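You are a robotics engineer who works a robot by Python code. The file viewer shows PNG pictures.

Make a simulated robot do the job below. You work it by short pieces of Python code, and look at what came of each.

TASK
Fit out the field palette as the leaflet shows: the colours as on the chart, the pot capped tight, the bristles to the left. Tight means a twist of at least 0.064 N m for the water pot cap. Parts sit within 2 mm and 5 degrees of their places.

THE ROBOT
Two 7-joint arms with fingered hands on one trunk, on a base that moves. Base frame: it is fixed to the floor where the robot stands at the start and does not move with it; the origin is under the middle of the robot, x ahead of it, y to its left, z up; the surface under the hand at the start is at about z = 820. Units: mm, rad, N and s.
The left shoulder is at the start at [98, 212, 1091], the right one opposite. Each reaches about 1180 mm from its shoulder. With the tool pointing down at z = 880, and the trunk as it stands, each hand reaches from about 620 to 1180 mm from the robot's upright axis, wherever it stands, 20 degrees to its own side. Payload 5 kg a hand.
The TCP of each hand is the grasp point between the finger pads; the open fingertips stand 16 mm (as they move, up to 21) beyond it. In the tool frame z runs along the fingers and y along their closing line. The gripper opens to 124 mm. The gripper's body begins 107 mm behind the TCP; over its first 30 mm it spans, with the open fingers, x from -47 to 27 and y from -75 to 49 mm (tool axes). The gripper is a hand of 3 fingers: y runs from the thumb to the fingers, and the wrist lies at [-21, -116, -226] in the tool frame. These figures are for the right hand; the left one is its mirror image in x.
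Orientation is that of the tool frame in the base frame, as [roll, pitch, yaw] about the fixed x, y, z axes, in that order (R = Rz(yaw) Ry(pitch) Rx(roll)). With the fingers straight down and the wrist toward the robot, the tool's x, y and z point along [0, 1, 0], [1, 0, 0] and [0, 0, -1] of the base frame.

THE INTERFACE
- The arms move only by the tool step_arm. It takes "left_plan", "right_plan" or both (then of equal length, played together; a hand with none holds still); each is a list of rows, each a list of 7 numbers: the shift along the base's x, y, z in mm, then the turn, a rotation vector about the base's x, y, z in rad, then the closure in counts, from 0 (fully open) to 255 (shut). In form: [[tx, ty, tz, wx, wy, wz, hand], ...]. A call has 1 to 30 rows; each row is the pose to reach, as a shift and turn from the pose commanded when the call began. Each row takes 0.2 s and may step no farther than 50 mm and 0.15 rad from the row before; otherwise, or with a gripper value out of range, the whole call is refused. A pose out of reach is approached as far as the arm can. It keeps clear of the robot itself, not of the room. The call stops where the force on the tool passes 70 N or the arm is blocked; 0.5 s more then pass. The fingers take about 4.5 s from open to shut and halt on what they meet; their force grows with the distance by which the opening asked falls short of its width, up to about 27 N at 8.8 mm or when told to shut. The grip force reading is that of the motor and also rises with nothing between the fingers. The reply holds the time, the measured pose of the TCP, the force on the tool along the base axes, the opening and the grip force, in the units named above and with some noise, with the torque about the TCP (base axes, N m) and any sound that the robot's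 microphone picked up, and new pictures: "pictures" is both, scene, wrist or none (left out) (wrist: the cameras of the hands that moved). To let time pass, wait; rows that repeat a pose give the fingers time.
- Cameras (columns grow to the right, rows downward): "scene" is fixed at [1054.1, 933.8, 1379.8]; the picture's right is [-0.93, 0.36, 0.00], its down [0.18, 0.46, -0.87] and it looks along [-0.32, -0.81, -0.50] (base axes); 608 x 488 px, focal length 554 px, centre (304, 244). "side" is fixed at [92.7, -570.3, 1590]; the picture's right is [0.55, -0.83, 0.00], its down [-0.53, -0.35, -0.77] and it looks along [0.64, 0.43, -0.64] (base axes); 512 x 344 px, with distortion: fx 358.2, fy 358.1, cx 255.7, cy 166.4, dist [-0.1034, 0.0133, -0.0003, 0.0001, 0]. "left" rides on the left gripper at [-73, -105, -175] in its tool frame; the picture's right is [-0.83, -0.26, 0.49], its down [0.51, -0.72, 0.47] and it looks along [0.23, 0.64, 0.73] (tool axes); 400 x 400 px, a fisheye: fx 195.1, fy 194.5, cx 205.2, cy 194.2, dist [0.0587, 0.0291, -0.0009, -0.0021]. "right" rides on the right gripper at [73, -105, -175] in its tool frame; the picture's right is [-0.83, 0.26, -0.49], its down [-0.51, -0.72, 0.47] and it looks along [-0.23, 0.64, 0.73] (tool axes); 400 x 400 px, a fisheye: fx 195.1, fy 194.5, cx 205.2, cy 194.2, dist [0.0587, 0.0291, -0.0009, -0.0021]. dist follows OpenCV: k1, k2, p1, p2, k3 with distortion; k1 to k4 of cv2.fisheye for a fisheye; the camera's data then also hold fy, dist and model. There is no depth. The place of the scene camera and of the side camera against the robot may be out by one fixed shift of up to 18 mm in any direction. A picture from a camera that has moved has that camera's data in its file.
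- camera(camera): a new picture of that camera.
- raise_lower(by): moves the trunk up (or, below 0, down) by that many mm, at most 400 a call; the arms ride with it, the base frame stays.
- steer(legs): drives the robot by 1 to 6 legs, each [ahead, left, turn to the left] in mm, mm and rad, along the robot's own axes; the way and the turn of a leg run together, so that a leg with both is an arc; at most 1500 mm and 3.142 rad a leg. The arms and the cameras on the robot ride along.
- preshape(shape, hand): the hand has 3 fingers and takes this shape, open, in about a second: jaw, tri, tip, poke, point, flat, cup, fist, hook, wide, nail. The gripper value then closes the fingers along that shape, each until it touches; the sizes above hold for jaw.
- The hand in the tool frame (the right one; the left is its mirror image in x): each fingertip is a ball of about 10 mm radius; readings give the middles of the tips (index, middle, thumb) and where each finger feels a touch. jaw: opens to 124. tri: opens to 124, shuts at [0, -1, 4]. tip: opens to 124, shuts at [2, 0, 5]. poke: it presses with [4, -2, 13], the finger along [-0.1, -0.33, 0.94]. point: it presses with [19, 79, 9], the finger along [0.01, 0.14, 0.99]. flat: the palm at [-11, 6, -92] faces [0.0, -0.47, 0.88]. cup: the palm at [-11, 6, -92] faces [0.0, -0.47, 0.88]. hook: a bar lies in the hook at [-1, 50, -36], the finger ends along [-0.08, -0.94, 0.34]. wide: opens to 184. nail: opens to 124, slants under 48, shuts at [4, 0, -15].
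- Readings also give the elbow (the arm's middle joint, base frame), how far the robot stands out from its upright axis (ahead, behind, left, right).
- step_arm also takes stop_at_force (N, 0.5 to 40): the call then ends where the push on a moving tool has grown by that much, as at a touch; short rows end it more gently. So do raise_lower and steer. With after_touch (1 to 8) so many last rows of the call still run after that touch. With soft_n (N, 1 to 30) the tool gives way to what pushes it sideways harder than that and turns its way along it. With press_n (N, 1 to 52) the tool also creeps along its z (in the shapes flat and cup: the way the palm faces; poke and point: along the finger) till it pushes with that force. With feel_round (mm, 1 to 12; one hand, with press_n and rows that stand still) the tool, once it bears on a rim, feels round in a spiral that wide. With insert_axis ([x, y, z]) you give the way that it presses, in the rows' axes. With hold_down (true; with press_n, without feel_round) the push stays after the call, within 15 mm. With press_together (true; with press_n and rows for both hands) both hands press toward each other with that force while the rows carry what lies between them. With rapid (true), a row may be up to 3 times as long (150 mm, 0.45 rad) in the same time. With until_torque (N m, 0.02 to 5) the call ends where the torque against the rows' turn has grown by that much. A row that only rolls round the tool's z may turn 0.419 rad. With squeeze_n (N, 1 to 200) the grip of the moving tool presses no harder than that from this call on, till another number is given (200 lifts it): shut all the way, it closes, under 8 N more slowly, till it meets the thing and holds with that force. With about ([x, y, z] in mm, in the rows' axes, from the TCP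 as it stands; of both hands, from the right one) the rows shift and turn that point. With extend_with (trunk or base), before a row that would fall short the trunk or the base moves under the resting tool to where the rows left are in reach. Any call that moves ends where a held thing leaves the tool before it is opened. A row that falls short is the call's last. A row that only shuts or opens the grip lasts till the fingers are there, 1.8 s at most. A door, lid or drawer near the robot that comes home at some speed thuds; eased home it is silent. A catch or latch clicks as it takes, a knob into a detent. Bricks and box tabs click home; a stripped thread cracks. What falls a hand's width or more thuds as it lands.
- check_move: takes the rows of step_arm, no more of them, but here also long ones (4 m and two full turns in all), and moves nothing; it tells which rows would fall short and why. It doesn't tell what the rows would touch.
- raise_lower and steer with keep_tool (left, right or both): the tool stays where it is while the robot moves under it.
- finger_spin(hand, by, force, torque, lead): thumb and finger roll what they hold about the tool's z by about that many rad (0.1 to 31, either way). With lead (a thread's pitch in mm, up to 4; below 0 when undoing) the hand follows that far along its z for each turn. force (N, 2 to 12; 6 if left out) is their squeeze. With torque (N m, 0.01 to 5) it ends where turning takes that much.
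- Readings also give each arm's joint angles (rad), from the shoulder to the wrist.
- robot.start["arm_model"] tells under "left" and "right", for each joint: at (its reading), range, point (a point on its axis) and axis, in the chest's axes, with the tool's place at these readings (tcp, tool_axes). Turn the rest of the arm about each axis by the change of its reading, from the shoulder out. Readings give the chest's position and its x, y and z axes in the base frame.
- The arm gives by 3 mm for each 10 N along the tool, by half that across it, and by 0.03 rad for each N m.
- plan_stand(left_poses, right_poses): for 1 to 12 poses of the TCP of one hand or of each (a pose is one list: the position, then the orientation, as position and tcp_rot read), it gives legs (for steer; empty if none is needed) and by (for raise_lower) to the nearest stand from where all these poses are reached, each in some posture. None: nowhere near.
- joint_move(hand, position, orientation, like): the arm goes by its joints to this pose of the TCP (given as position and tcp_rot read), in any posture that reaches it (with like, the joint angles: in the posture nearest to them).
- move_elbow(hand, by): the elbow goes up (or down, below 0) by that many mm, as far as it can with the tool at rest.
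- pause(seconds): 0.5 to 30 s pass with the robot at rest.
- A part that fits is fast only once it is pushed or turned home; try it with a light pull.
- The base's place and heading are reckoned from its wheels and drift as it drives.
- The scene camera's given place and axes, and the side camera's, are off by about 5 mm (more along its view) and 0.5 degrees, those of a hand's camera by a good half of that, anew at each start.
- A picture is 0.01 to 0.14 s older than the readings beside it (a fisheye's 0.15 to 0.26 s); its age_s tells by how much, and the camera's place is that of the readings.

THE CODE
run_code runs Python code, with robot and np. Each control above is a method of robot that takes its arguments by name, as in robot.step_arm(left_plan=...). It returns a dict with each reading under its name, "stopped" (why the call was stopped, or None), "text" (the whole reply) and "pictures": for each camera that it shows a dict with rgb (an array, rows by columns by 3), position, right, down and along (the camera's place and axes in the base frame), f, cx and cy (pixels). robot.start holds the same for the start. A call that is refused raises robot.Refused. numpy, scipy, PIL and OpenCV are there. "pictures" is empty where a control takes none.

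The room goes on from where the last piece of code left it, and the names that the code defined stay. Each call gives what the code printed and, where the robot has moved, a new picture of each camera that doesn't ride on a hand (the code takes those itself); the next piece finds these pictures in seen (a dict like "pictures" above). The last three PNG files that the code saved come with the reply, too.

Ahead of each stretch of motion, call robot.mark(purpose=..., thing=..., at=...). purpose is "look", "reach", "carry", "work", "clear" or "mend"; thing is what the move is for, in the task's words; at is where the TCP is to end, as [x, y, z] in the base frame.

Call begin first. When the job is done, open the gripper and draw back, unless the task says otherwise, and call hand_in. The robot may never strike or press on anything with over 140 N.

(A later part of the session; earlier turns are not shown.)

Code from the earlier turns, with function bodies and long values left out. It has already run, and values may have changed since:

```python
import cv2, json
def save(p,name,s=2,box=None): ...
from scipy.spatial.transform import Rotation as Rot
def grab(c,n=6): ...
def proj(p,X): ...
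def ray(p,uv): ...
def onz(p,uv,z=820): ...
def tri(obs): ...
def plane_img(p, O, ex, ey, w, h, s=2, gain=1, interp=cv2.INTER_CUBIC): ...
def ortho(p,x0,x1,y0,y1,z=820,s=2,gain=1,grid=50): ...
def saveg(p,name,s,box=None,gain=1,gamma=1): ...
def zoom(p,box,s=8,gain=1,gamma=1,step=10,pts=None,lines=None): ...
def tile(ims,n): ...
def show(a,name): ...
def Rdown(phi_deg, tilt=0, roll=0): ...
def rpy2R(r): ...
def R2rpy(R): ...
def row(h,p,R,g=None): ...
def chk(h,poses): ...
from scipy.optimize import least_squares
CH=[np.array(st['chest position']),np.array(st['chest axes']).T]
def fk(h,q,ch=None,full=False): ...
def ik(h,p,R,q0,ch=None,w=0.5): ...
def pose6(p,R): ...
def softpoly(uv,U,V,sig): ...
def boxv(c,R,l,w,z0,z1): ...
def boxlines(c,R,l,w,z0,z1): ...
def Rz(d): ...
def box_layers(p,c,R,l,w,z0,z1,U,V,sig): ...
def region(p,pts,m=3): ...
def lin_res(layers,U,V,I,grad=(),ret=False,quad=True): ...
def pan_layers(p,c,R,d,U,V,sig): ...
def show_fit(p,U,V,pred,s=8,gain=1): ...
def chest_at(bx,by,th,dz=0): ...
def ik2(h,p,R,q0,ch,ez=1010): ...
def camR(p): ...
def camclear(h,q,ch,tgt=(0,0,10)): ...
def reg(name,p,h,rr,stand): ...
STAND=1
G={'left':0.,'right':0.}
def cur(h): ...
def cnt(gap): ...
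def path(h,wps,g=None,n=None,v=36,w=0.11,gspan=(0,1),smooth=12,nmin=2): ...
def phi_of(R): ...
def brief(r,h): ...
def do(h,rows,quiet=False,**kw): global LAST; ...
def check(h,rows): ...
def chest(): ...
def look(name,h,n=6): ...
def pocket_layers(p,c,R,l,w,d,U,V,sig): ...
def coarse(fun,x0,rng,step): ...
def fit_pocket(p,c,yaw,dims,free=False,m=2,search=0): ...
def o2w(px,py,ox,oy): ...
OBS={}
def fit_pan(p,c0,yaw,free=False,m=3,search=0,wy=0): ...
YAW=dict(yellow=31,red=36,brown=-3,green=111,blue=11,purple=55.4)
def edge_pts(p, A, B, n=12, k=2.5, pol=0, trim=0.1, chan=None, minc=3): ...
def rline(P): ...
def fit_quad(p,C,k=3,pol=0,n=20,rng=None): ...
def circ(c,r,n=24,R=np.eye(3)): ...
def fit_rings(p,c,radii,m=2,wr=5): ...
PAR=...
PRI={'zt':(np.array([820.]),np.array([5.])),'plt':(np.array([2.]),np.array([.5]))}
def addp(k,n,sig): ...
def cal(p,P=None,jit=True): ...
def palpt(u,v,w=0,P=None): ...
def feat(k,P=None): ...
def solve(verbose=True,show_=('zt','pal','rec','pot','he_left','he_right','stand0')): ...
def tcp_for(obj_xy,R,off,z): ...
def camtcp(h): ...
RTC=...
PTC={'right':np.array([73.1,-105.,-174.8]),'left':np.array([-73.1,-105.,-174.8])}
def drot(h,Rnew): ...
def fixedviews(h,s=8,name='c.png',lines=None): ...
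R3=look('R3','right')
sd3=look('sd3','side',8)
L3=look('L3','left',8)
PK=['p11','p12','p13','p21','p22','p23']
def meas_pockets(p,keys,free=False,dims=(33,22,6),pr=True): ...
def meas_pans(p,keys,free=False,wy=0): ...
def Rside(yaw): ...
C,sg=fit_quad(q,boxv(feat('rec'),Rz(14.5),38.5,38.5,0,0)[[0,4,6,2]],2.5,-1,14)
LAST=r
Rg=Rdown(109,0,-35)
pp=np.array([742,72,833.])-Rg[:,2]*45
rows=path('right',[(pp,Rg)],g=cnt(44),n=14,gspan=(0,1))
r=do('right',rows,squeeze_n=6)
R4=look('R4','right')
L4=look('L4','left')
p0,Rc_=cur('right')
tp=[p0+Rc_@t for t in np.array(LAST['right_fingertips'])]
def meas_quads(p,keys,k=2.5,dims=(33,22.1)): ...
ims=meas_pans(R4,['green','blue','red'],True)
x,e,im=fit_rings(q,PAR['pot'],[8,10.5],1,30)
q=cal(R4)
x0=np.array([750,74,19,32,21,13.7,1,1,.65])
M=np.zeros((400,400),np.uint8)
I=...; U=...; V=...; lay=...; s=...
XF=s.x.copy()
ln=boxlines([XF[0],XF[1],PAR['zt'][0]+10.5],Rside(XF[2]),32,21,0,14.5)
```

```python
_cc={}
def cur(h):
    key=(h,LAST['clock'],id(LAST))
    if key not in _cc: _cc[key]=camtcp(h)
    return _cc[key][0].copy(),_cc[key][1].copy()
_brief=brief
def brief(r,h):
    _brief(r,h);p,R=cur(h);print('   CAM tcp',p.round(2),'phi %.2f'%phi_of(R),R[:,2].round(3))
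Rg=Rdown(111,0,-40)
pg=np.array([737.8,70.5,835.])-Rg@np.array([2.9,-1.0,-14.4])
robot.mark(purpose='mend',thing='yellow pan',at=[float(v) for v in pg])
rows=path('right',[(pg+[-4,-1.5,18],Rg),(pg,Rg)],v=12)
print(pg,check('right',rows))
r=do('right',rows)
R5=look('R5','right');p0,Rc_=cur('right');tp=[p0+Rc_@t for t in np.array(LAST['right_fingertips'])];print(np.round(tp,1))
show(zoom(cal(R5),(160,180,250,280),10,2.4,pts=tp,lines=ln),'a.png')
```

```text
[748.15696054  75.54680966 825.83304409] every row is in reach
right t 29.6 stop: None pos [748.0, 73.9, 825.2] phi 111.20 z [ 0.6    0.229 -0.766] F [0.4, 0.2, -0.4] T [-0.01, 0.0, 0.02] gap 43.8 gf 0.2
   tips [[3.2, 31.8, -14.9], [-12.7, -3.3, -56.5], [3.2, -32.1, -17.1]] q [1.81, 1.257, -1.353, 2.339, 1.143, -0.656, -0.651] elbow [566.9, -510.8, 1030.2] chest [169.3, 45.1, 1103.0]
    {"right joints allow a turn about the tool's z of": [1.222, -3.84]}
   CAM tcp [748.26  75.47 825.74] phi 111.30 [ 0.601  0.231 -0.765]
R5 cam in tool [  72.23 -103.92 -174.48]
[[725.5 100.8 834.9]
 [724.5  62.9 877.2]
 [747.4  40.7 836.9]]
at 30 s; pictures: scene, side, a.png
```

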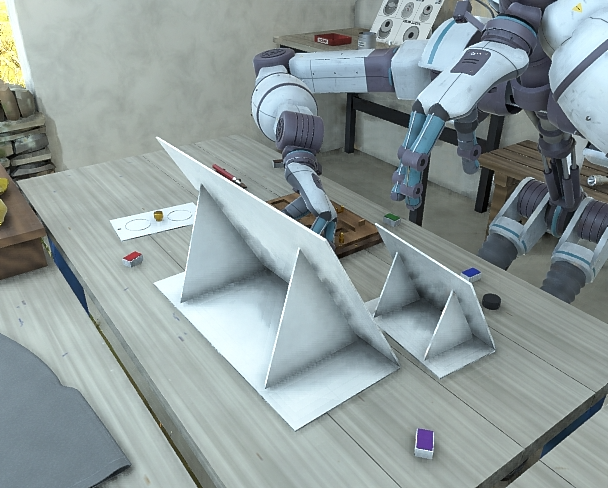

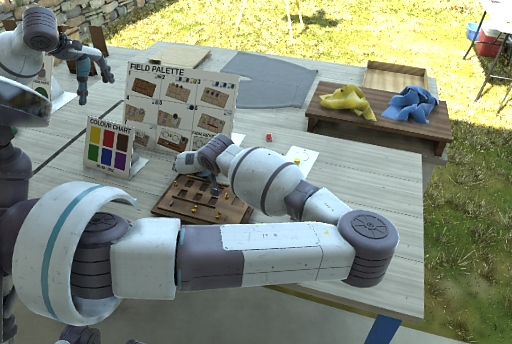

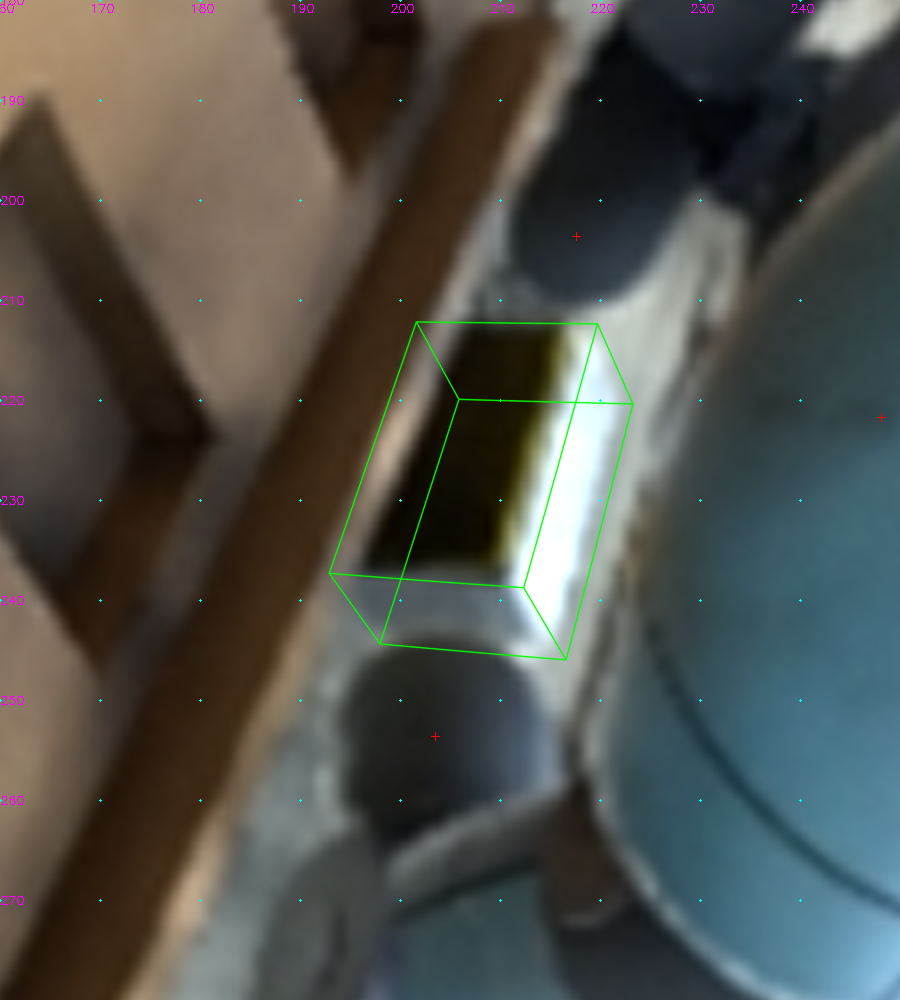

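```python
d=[1.3,0.4,-1.5,0,0,0]
r=do('right',[d+[G['right']+6]]+[d+[255]]*3,squeeze_n=6)
R5=look('R5','right');p0,Rc_=cur('right');tp=[p0+Rc_@t for t in np.array(LAST['right_fingertips'])];print(np.round(tp,1))
show(zoom(cal(R5),(160,180,250,280),10,2.4,pts=tp,lines=ln),'a.png')
pin=np.mean(np.array(LAST['right_fingertips'])[[0,2]],0)
for xy,phi,roll in [((690,170),15,50),((690,170),25,50),((690,170),40,45)]:
    Re=Rdown(phi,0,roll);pe=np.array([*xy,836.])-Re@pin
    q,e,pts=ik2('right',pe,Re,np.array(LAST['right_joint angles']),chest(),1040);print(q.round(2),e,pts[3:].round(0).tolist())
```

```text
right t 31.7 stop: None pos [748.6, 75.2, 823.9] phi 111.20 z [ 0.6    0.229 -0.766] F [-0.6, -1.2, -0.3] T [-0.01, 0.01, 0.01] gap 27.1 gf 6.2
   tips [[4.3, 23.4, -14.2], [-13.4, -5.1, -67.8], [3.4, -25.4, -16.9]] q [1.806, 1.255, -1.354, 2.335, 1.141, -0.654, -0.653] elbow [567.8, -509.1, 1032.5] chest [169.1, 45.0, 1103.0]
    {'left_mean force': [-0.02, -0.18, -0.06], 'right_mean force': [0.21, 0.01, 0.53], 'right_touch': [[5.0, 15.7, -14.0], None, [2.4, -16.4, -17.4]], "right joints allow a turn about the tool's z of": [1.222, -3.84]}
   CAM tcp [748.37  75.77 824.2 ] phi 111.33 [ 0.6    0.23  -0.766]
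R5 cam in tool [  72.57 -104.65 -175.02]
[[728.3  93.1 832.2]
 [719.1  59.2 884.8]
 [745.   47.3 835.1]]
[ 2.    1.13 -1.74  2.38  0.38 -0.64  2.19] 4.1179266513075916e-13 [[613.0, -465.0, 1040.0], [640.0, -326.0, 1004.0], [625.0, -31.0, 952.0], [648.0, 10.0, 923.0]]
[ 1.99  1.15 -1.7   2.3   0.68 -0.45  1.83] 4.299616782722016e-13 [[609.0, -470.0, 1040.0], [649.0, -334.0, 1005.0], [661.0, -39.0, 952.0], [677.0, 5.0, 923.0]]
[ 1.99  1.12 -1.64  2.2   1.37 -0.45  1.01] 5.373349861977545e-13 [[619.0, -459.0, 1040.0], [671.0, -326.0, 1011.0], [709.0, -31.0, 967.0], [714.0, 14.0, 936.0]]
at 32 s; pictures: scene, side, a.png
```

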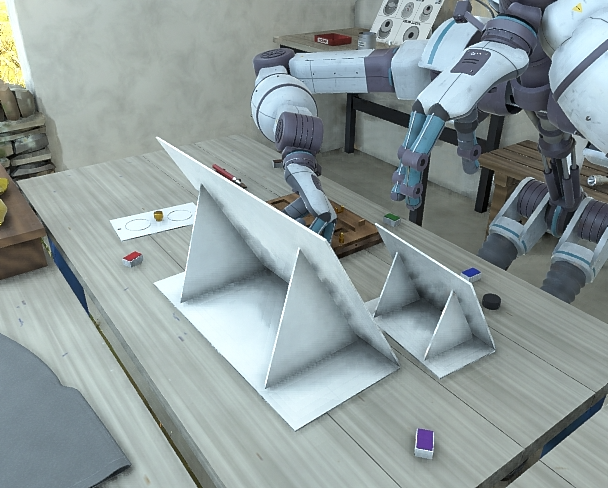

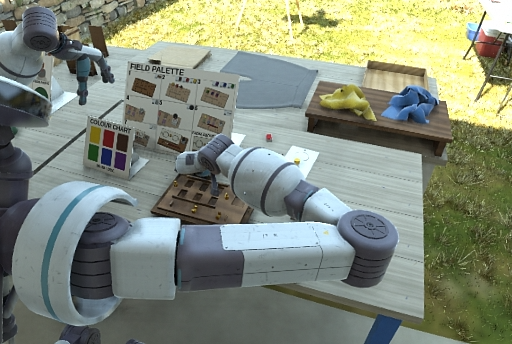

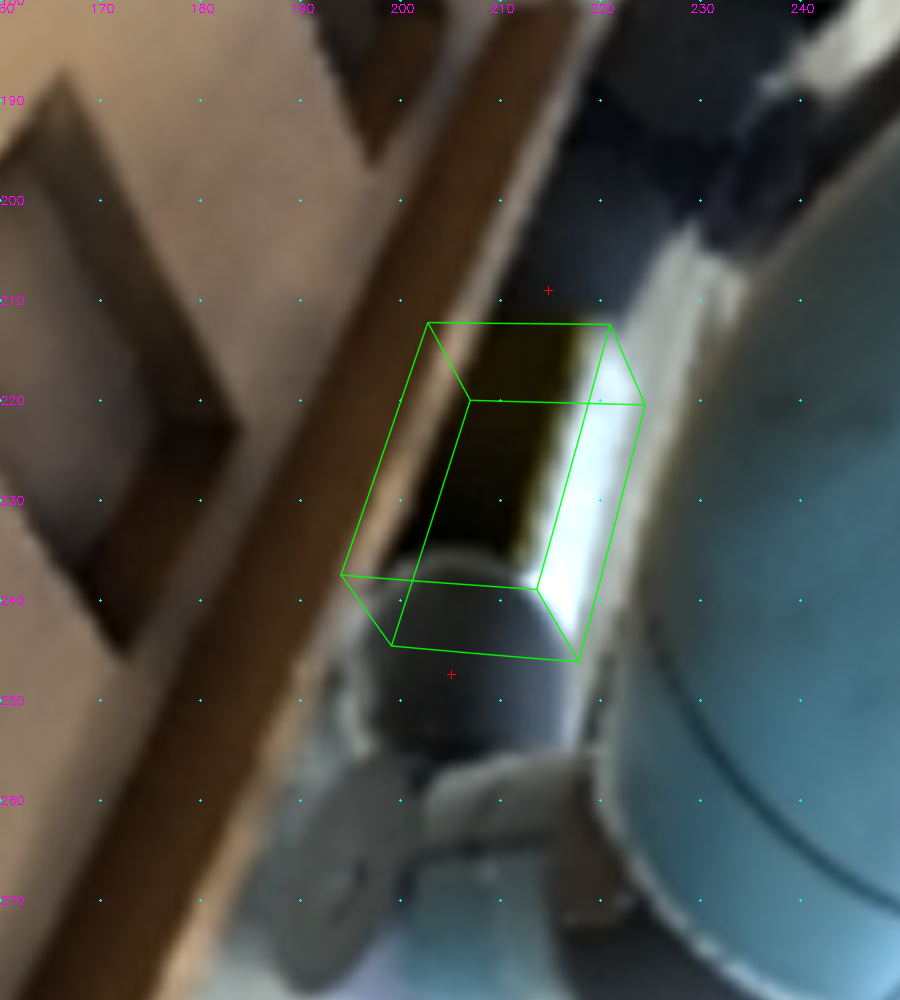

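```python
def at(pt,R,off): return (np.array(pt,float)-R@np.array(off,float),R)
def simq(h,rows,every=2):
    p0,R0_=cur(h);q=np.array(LAST[h+'_joint angles']);ch=chest()
    for i,r_ in enumerate(rows):
        q,e=ik(h,p0+r_[:3],Rot.from_rotvec(r_[3:6]).as_matrix()@R0_,q,ch,w=3)
        if i%every==0 or i==len(rows)-1: print(i,q.round(2),round(e,1),fk(h,q,ch,True)[2][[3,5]].round(0).tolist())
rows=path('right',[at((735,70,872),Rdown(111,0,-30),pin),at((712,115,885),Rdown(70,0,-3),pin),at((690,168,872),Rdown(28,0,22),pin),at((690,170,841),Rdown(22,0,35),pin)],v=25,w=0.115)
print(len(rows),check('right',rows));simq('right',rows)
```

```text
21 every row is in reach
0 [ 1.83  1.25 -1.34  2.33  1.22 -0.69 -0.67] 0.0 [[571.0, -506.0, 1033.0], [676.0, -76.0, 1024.0]]
2 [ 1.91  1.21 -1.31  2.28  1.43 -0.83 -0.64] 0.0 [[588.0, -491.0, 1044.0], [697.0, -63.0, 1067.0]]
4 [ 1.93  1.17 -1.3   2.29  1.35 -0.9  -0.33] 0.0 [[603.0, -477.0, 1042.0], [691.0, -44.0, 1077.0]]
6 [ 1.94  1.12 -1.3   2.28  1.3  -0.98 -0.05] 0.0 [[617.0, -460.0, 1040.0], [688.0, -25.0, 1085.0]]
8 [ 1.95  1.08 -1.29  2.28  1.28 -1.06  0.21] 0.0 [[631.0, -444.0, 1039.0], [686.0, -8.0, 1092.0]]
10 [ 1.95  1.05 -1.28  2.27  1.24 -1.1   0.46] 0.0 [[638.0, -433.0, 1034.0], [683.0, 4.0, 1092.0]]
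12 [ 1.91  1.04 -1.27  2.3   1.15 -1.1   0.72] 0.0 [[639.0, -430.0, 1024.0], [672.0, 8.0, 1082.0]]
14 [ 1.87  1.02 -1.25  2.32  1.06 -1.12  0.99] 0.0 [[640.0, -425.0, 1012.0], [658.0, 13.0, 1072.0]]
16 [ 1.82  1.   -1.23  2.35  0.97 -1.16  1.26] 0.0 [[642.0, -418.0, 997.0], [643.0, 20.0, 1061.0]]
18 [ 1.71  1.02 -1.2   2.36  0.86 -1.06  1.46] 0.0 [[625.0, -432.0, 974.0], [637.0, 8.0, 1026.0]]
20 [ 1.63  1.05 -1.19  2.36  0.79 -0.97  1.55] 0.0 [[610.0, -444.0, 960.0], [636.0, -4.0, 999.0]]
at 32 s; pictures: scene, side
```

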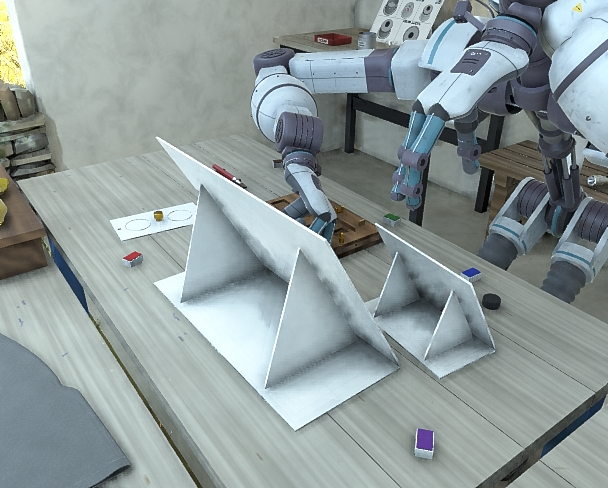

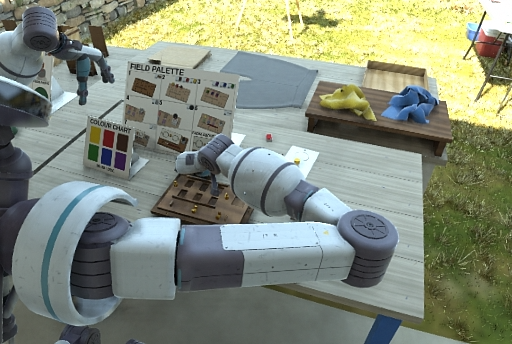

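```python
robot.mark(purpose='mend',thing='yellow pan',at=[690,175,826])
r=do('right',rows)
R6=look('R6','right');p0,Rc_=cur('right');tp=[p0+Rc_@t for t in np.array(LAST['right_fingertips'])];print(np.round(tp,1))
L6=look('L6','left');u=proj(cal(L6),p0).astype(int)
show(np.hstack([zoom(cal(R6),(160,180,250,280),9,2.4,pts=tp),zoom(cal(L6),(u[0]-45,u[1]-50,u[0]+45,u[1]+50),9,2.4,pts=tp)]),'a.png')
fixedviews('right')
```

```text
right t 36.2 stop: None pos [690.2, 175.0, 826.3] phi 21.98 z [-0.215  0.528 -0.822] F [0.5, -0.4, 0.0] T [0.02, 0.0, 0.0] gap 27.0 gf 6.0
   tips [[4.4, 23.0, -14.9], [-13.2, -3.9, -70.4], [3.4, -25.4, -16.9]] q [1.672, 1.054, -1.23, 2.36, 0.791, -0.958, 1.564] elbow [616.3, -444.6, 970.7] chest [169.2, 44.9, 1102.8]
    {'right_touch': [[4.3, 16.0, -15.3], None, [3.0, -15.5, -16.6]], "right joints allow a turn about the tool's z of": [1.745, -0.698]}
   CAM tcp [689.85 175.27 827.16] phi 22.13 [-0.216  0.527 -0.822]
R6 cam in tool [  73.6  -105.27 -175.39]
[[713.  179.4 841.9]
 [705.5 126.6 877.5]
 [668.9 159.4 843. ]]
L6 cam in tool [ -72.41 -103.55 -173.67]
at 36 s; pictures: scene, side, a.png, c.png
```

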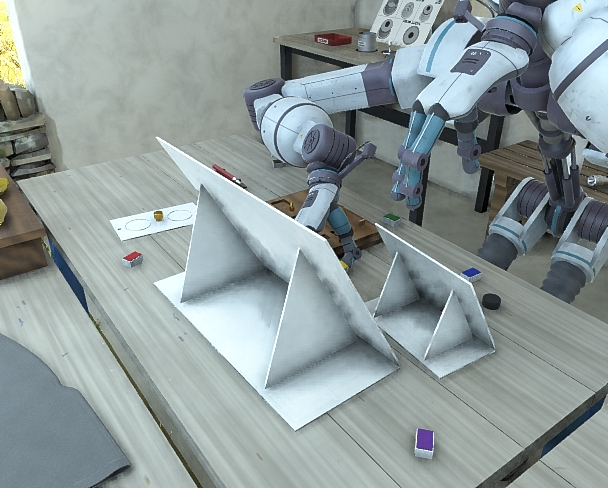

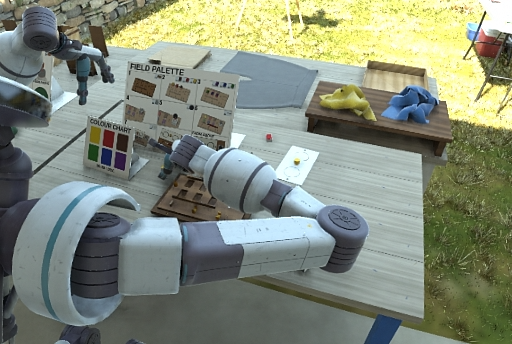

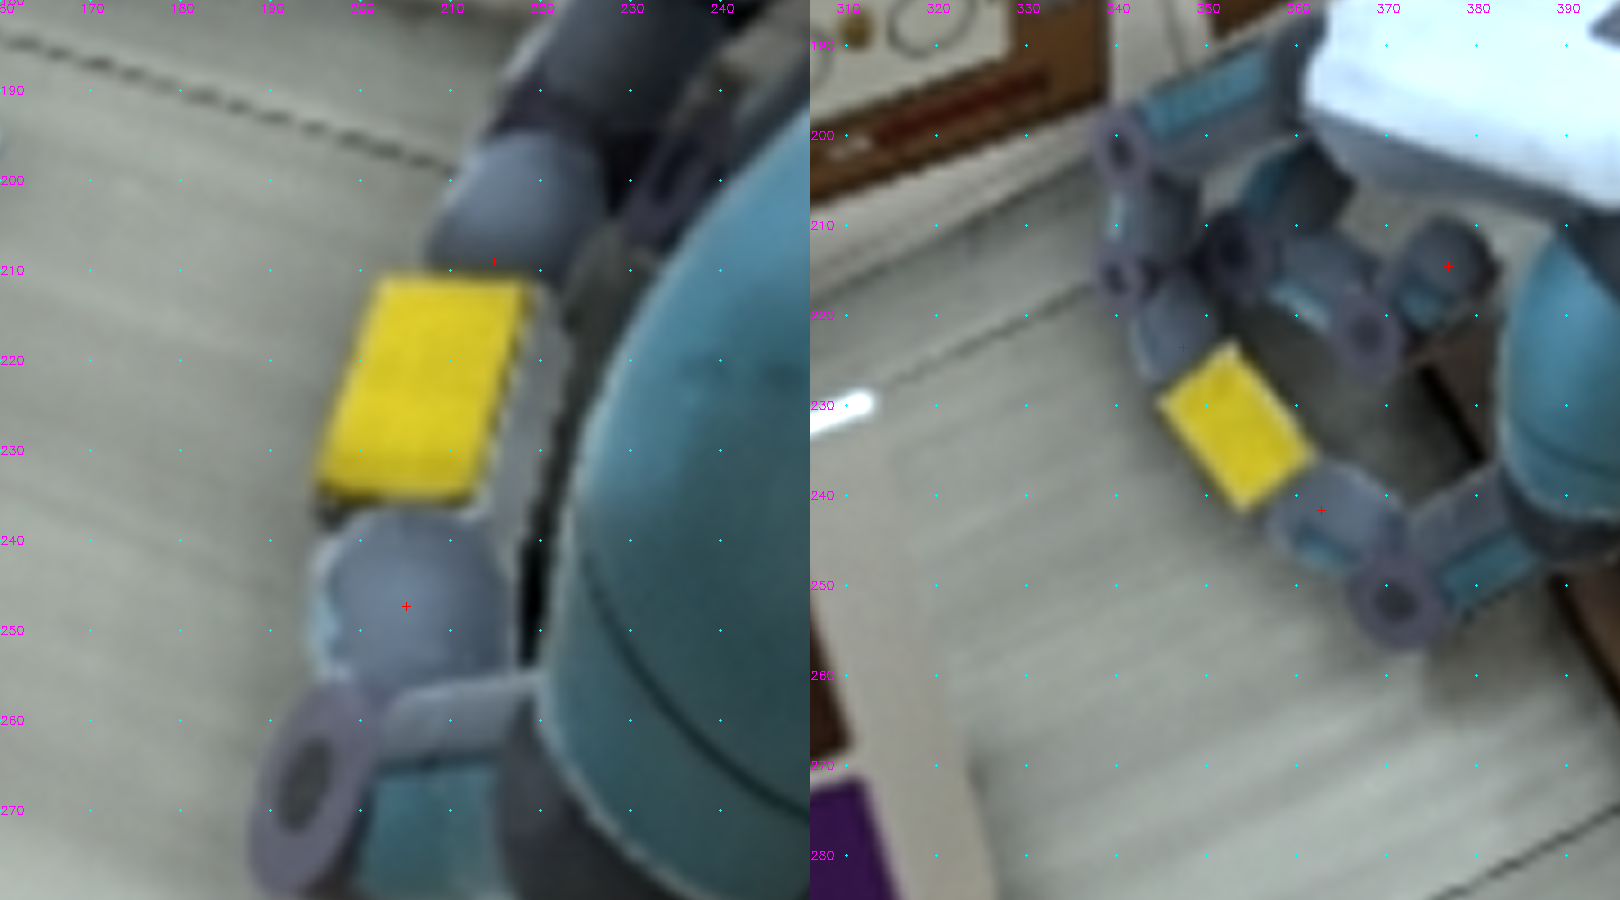

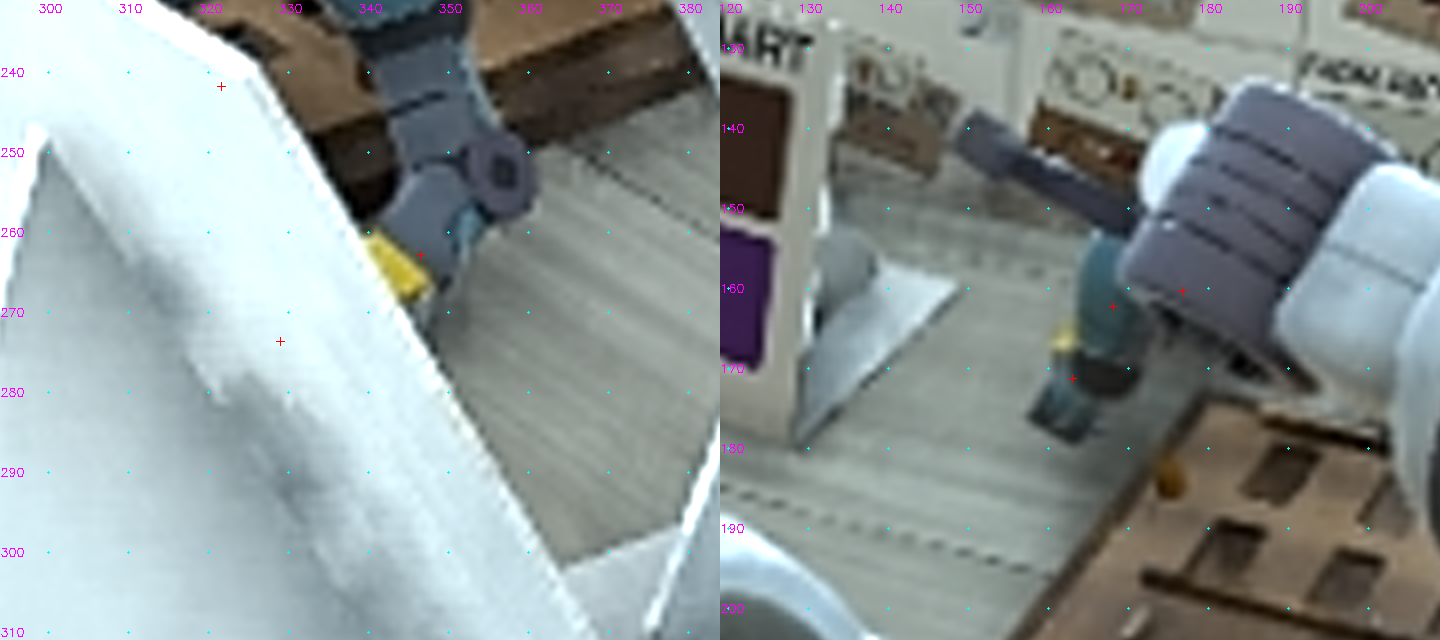

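```python
def down(h,dist,step=1.2,F=2.5,xy=(0,0),**kw):
    n=int(np.ceil(dist/step))
    return do(h,[[xy[0],xy[1],-dist*(i+1)/n,0,0,0,G[h]] for i in range(n)],stop_at_force=F,**kw)
r=down('right',13,1.5)
g=cnt(41)
r=do('right',[[0,0,0,0,0,0,g]])
R6=look('R6','right');p0,Rc_=cur('right');tp=[p0+Rc_@t for t in np.array(LAST['right_fingertips'])];print(np.round(tp,1))
L6=look('L6','left');u=proj(cal(L6),p0).astype(int)
show(np.hstack([zoom(cal(R6),(175,190,245,270),11,2.4,pts=tp),zoom(cal(L6),(u[0]-35,u[1]-45,u[0]+35,u[1]+35),11,2.4,pts=tp)]),'a.png')
```

```text
right t 38.5 stop: stopped in row 9 (right hand): the force on the tool changed by as much as was asked; the commanded pose now lies on the row's line, as far along as the tool got pos [689.9, 174.7, 816.0] phi 21.98 z [-0.215  0.528 -0.822] F [-0.2, -0.1, 1.4] T [-0.03, 0.02, 0.02] gap 27.1 gf 6.1
   tips [[4.4, 23.0, -14.9], [-13.2, -3.9, -70.4], [3.4, -25.4, -16.9]] q [1.651, 1.052, -1.234, 2.354, 0.77, -0.948, 1.564] elbow [609.7, -446.7, 966.5] chest [169.1, 45.0, 1102.6]
    {'right_touch': [[4.2, 15.9, -15.2], None, [3.1, -15.9, -16.5]], "right joints allow a turn about the tool's z of": [1.745, -0.698], 'stopped in row 9 (right hand)': "the force on the tool changed by as much as was asked; the commanded pose now lies on the row's line, as far along as the tool got"}
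   CAM tcp [689.45 172.91 815.87] phi 22.07 [-0.215  0.526 -0.823]
right t 40.0 stop: None pos [690.0, 175.0, 817.4] phi 21.98 z [-0.215  0.528 -0.822] F [0.1, 0.4, 1.9] T [0.02, -0.03, 0.01] gap 45.1 gf 5.3
   tips [[3.7, 30.8, -14.8], [-13.6, -5.2, -58.4], [3.2, -35.4, -17.2]] q [1.653, 1.051, -1.232, 2.354, 0.77, -0.949, 1.564] elbow [614.1, -446.4, 966.4] chest [169.1, 45.0, 1102.7]
    {'left_mean force': [0.09, -0.04, 0.15], 'right_mean force': [0.2, -0.02, 1.11], 'right_touch': [[-2.5, 23.7, -6.0], None, [-2.1, -36.4, -6.6]], "right joints allow a turn about the tool's z of": [1.745, -0.698]}
   CAM tcp [690.08 175.18 817.91] phi 22.14 [-0.216  0.526 -0.823]
R6 cam in tool [  73.59 -104.79 -175.15]
[[720.7 181.8 832.1]
 [702.1 132.2 858.3]
 [660.  155.2 834. ]]
L6 cam in tool [ -72.54 -103.49 -173.67]
at 40 s; pictures: scene, side, a.png
```

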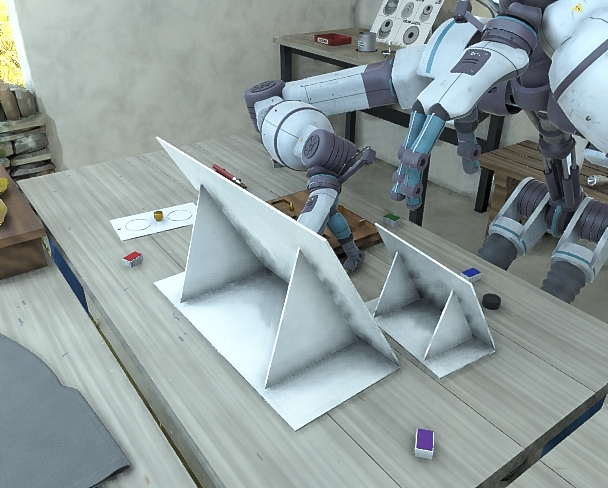

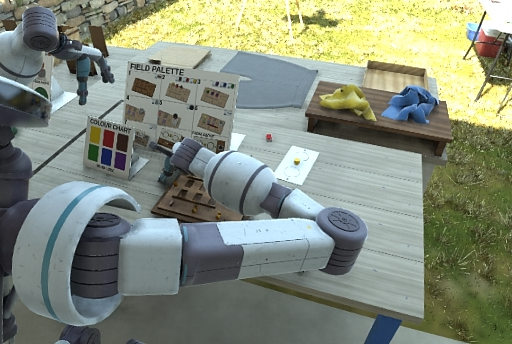

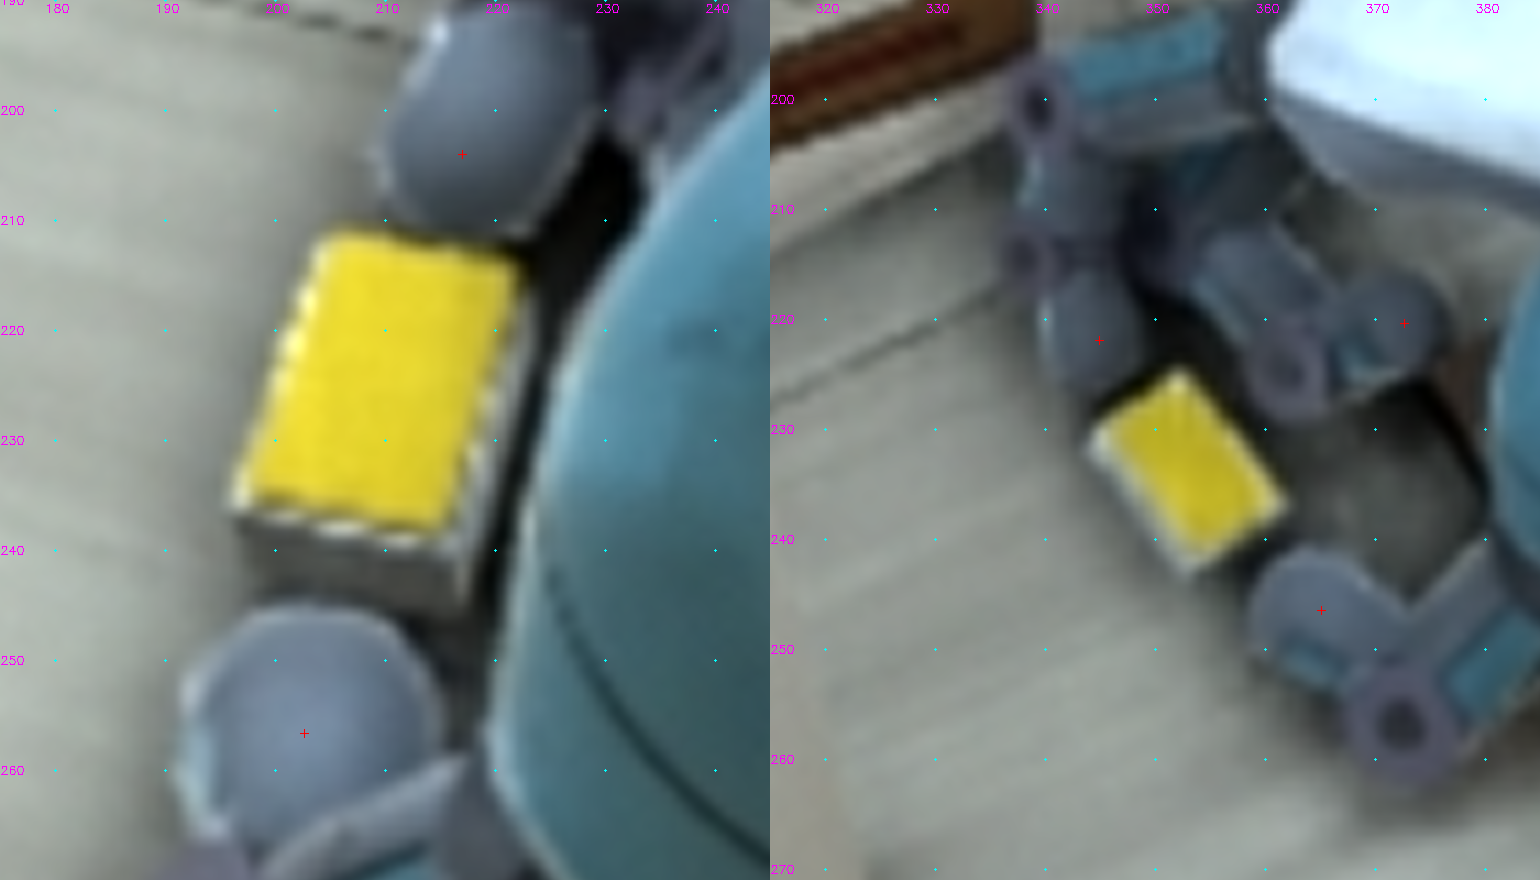

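```python
JIT=[.7,.7,.7,.001,.001,.001]
for k in PRI:
    if k.startswith('j_'): PRI[k]=(np.zeros(6),np.array(JIT))
PRI['zt']=(np.array([821.3]),np.array([0.6]));PRI['plt']=(np.array([2.5]),np.array([.6]))
solve(False)
CHM=np.array([169.6,44.6,1103.2]);CHR=Rz(np.degrees(0.3454))@CH[1]
def readings(h):
    c,Rc=camtcp(h);t=np.array(LAST[h+'_position'],float);Rt=rpy2R(LAST[h+'_tcp_rot'])
    return (c+t)/2,Rot.from_matrix([Rc,Rt]).mean().as_matrix()
EST={}
def reset_est(h):
    p,R=readings(h);EST[h]=[p,R,np.full(3,0.3)]
for h in('left','right'): reset_est(h)
EST['right'][0]=np.array([689.85,174.6,816.5])
def cur(h): return EST[h][0].copy(),EST[h][1].copy()
def upd_est(h,row_,unc=(0,0,0)):
    p,R=readings(h);e=EST[h];d=np.array(row_[:3])
    pr=e[0]+d;var=e[2]+0.005+min(np.linalg.norm(d)/300,1)*0.06+np.array(unc)
    K=var/(var+0.28);e[0]=pr+K*(p-pr);e[2]=(1-K)*var
    Rp=Rot.from_rotvec(row_[3:6]).as_matrix()@e[1]
    e[1]=R if Rot.from_matrix(Rp.T@R).magnitude()>0.006 else Rot.from_matrix([Rp,R]).mean().as_matrix()
    return p-pr
def brief(r,h):
    _brief(r,h);p,R=cur(h);print('   EST',p.round(2),'phi %.2f'%phi_of(R),R[:,2].round(3),'cam',camtcp(h)[0].round(1),'fk',fk(h,r[h+'_joint angles'],[CHM,CHR])[0].round(1))
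def do(h,rows,quiet=False,**kw):
    global LAST
    r=robot.step_arm(**{h+'_plan':[[float(v) for v in x] for x in rows]},**kw);LAST=r;G[h]=rows[-1][6]
    d=np.array(rows[-1][:3],float);unc=np.zeros(3)
    if r['stopped']: unc=np.array([0.02,0.02,1e4]) if np.hypot(d[0],d[1])<0.3*abs(d[2]) and 'stop_at_force' in kw else np.full(3,1e4)
    if 'press_n' in kw: unc[2]=1e4
    if any(k in kw for k in('soft_n','feel_round','about')): unc[:]=1e4
    inn=upd_est(h,rows[-1],unc)
    if not quiet: brief(r,h);print('   innov',inn.round(2))
    return r
ims=[];res=[]
for p in(R6,L6):
    x,e,im=fit_pan(cal(p),[691,170,PAR['zt'][0]],22,free=True,m=2);print(x.round(2),e);ims.append(im);res.append(x[:3])
show(tile(ims,2),'a.png')
```

```text
zt [821.4957] +- [0.52]
pal [663.7709, -1.4741, 14.4953, 50.0865, 46.1804, 839.7963] +- [0.686, 0.848, 0.148, 0.161, 0.201, 0.579]
rec [695.196, -122.5224] +- [0.778, 0.937]
pot [826.6151, -44.3393, 868.4844] +- [0.733, 0.898, 0.611]
he_left [-2.586, -2.2845, 0.7687, -0.0032, -0.0022, 0.0002] +- [1.182, 1.003, 1.213, 0.002, 0.002, 0.002]
he_right [0.8109, -0.1627, 0.1402, -0.0076, -0.0005, -0.0012] +- [0.658, 0.703, 1.032, 0.002, 0.001, 0.001]
stand0 [0.4301, -0.2056, -0.0021] +- [0.981, 1.218, 0.001]
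cost 31.002595207255066 255 102
[690.67 169.63  23.33  31.54  22.34  15.36   1.28   1.91   1.81] 7.571284139956317
[691.04 172.45  22.69  32.49  21.54  15.15   1.96   0.77   0.76] 3.6717964005323704
at 40 s; pictures: a.png
```

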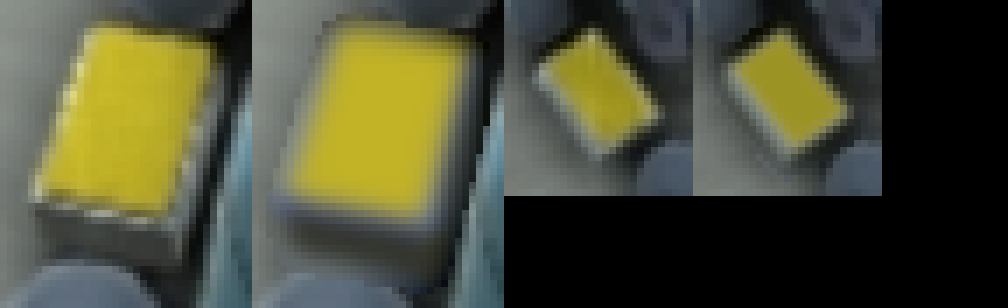

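```python
NP_={'right':np.array([3.8,-1.2,-6.2]),'left':np.array([-3.8,-1.2,-6.2])}   # middle between the nail tips, tool frame
zt=821.4;c=np.array([690.8,170.3])
robot.mark(purpose='mend',thing='yellow pan',at=[694,173,825])
rows=path('right',[at((690,171,zt+26),Rdown(24,0,27),NP_['right']),at((*c,zt+30),Rdown(70,0,8),NP_['right']),at((*c,zt+26),Rdown(112.7),NP_['right']),at((*c,zt+9),Rdown(112.7),NP_['right'])],g=cnt(33),v=12,w=0.125,gspan=(0.4,0.75),smooth=5)
print(len(rows),check('right',rows))
r=do('right',rows)
def look(name,h,n=6):
    p=grab(h,n)
    if h in('left','right'):
        p['raw']={k:p[k] for k in('position','right','down','along')}
        t,R=cur(h);p['position']=t+R@PTC[h];p['right'],p['down'],p['along']=(R@RTC[h]).T
    p=reg(name,p,h,LAST,STAND)
    if h in('left','right'): p['tcp'],p['Rt']=cur(h)
    return p
def handviews(h,name,lines=None,other=True,box=None):
    p=look(name,h);p0,Rc_=cur(h);tp=[p0+Rc_@t for t in np.array(LAST[h+'_fingertips'])]
    box=box or ((170,190,250,270) if h=='right' else (160,190,240,270))
    ims=[zoom(cal(p),box,880/(box[3]-box[1]),2.4,pts=tp,lines=lines)]
    if other:
        o=look('tmp_o','left' if h=='right' else 'right',4);u=proj(cal(o),p0).astype(int)
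        ims.append(zoom(cal(o),(u[0]-35,u[1]-40,u[0]+35,u[1]+40),11,2.4,pts=tp,lines=lines))
    show(np.hstack(ims),'a.png');return p
R7=handviews('right','R7',boxlines([*c,zt],Rz(22.7),32,21,0,14))
```

```text
19 every row is in reach
right t 40.8 stop: stopped in row 2 (right hand): the held thing left the tool; the commanded pose is now the measured one pos [689.7, 174.6, 826.2] phi 22.31 z [-0.2    0.49  -0.848] F [0.0, 0.4, 0.5] T [0.02, 0.01, 0.01] gap 41.2 gf 0.0
   tips [[4.1, 30.6, -15.4], [-12.9, -3.8, -57.3], [2.9, -31.3, -17.0]] q [1.686, 1.038, -1.23, 2.365, 0.792, -1.012, 1.541] elbow [620.0, -439.2, 967.9] chest [169.1, 45.3, 1102.7]
    {"right joints allow a turn about the tool's z of": [1.745, -0.698], 'stopped in row 2 (right hand)': 'the held thing left the tool; the commanded pose is now the measured one'}
   EST [689.46 174.6  826.54] phi 22.33 [-0.2    0.49  -0.848] cam [689.2 174.6 826.9] fk [689.4 174.4 825.5]
   innov [-4.39  1.73  2.34]
at 41 s; pictures: scene, side, a.png
```

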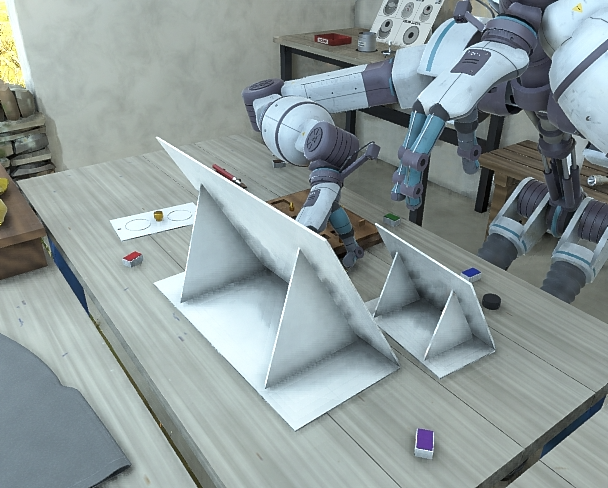

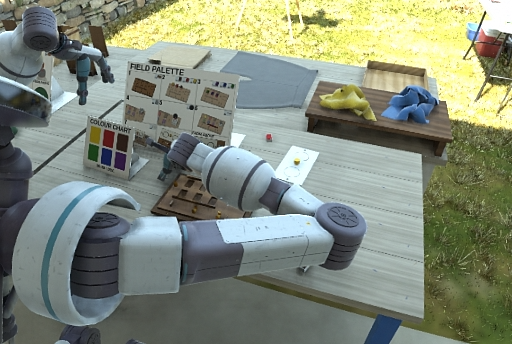

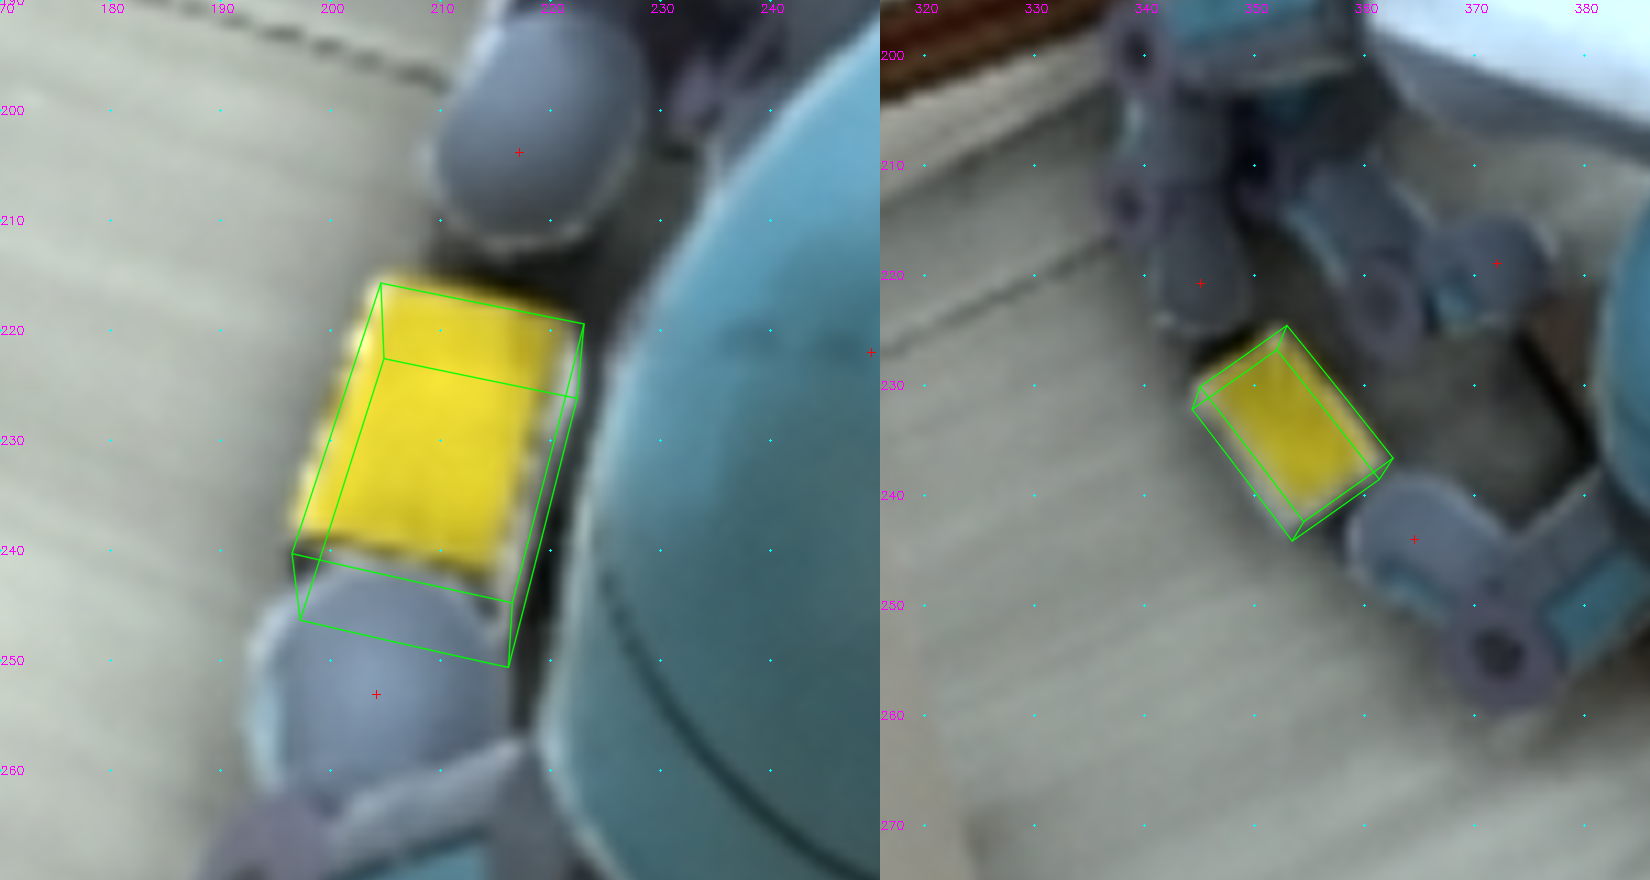

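```python
G['right']=cnt(41);c=np.array([691.,170.6])
rows=path('right',[at((690,171,zt+27),Rdown(26,0,26),NP_['right']),at((*c,zt+30),Rdown(70,0,8),NP_['right']),at((*c,zt+26),Rdown(112.7),NP_['right']),at((*c,zt+9),Rdown(112.7),NP_['right'])],g=cnt(33),v=12,w=0.125,gspan=(0.35,0.75),smooth=5)
print(len(rows),check('right',rows))
r=do('right',rows)
R7=handviews('right','R7',boxlines([*c,zt],Rz(22.7),32,21,0,14))
```

```text
18 every row is in reach
right t 44.7 stop: None pos [694.0, 173.6, 824.4] phi 113.01 z [ 0.002 -0.001 -1.   ] F [0.4, -0.1, -1.0] T [-0.02, -0.04, -0.01] gap 34.2 gf 0.0
   tips [[4.3, 27.2, -14.3], [-12.9, -3.8, -57.3], [3.2, -28.0, -16.2]] q [1.902, 0.86, -1.307, 2.019, 1.738, -1.124, -0.559] elbow [679.3, -360.0, 1003.7] chest [169.1, 45.1, 1102.9]
    {"right joints allow a turn about the tool's z of": [2.967, -2.793]}
   EST [693.62 173.16 824.23] phi 112.84 [ 0.001 -0.    -1.   ] cam [692.4 172.7 824.1] fk [693.9 173.2 821.3]
   innov [-0.83 -0.02  0.06]
at 45 s; pictures: scene, side, a.png
```

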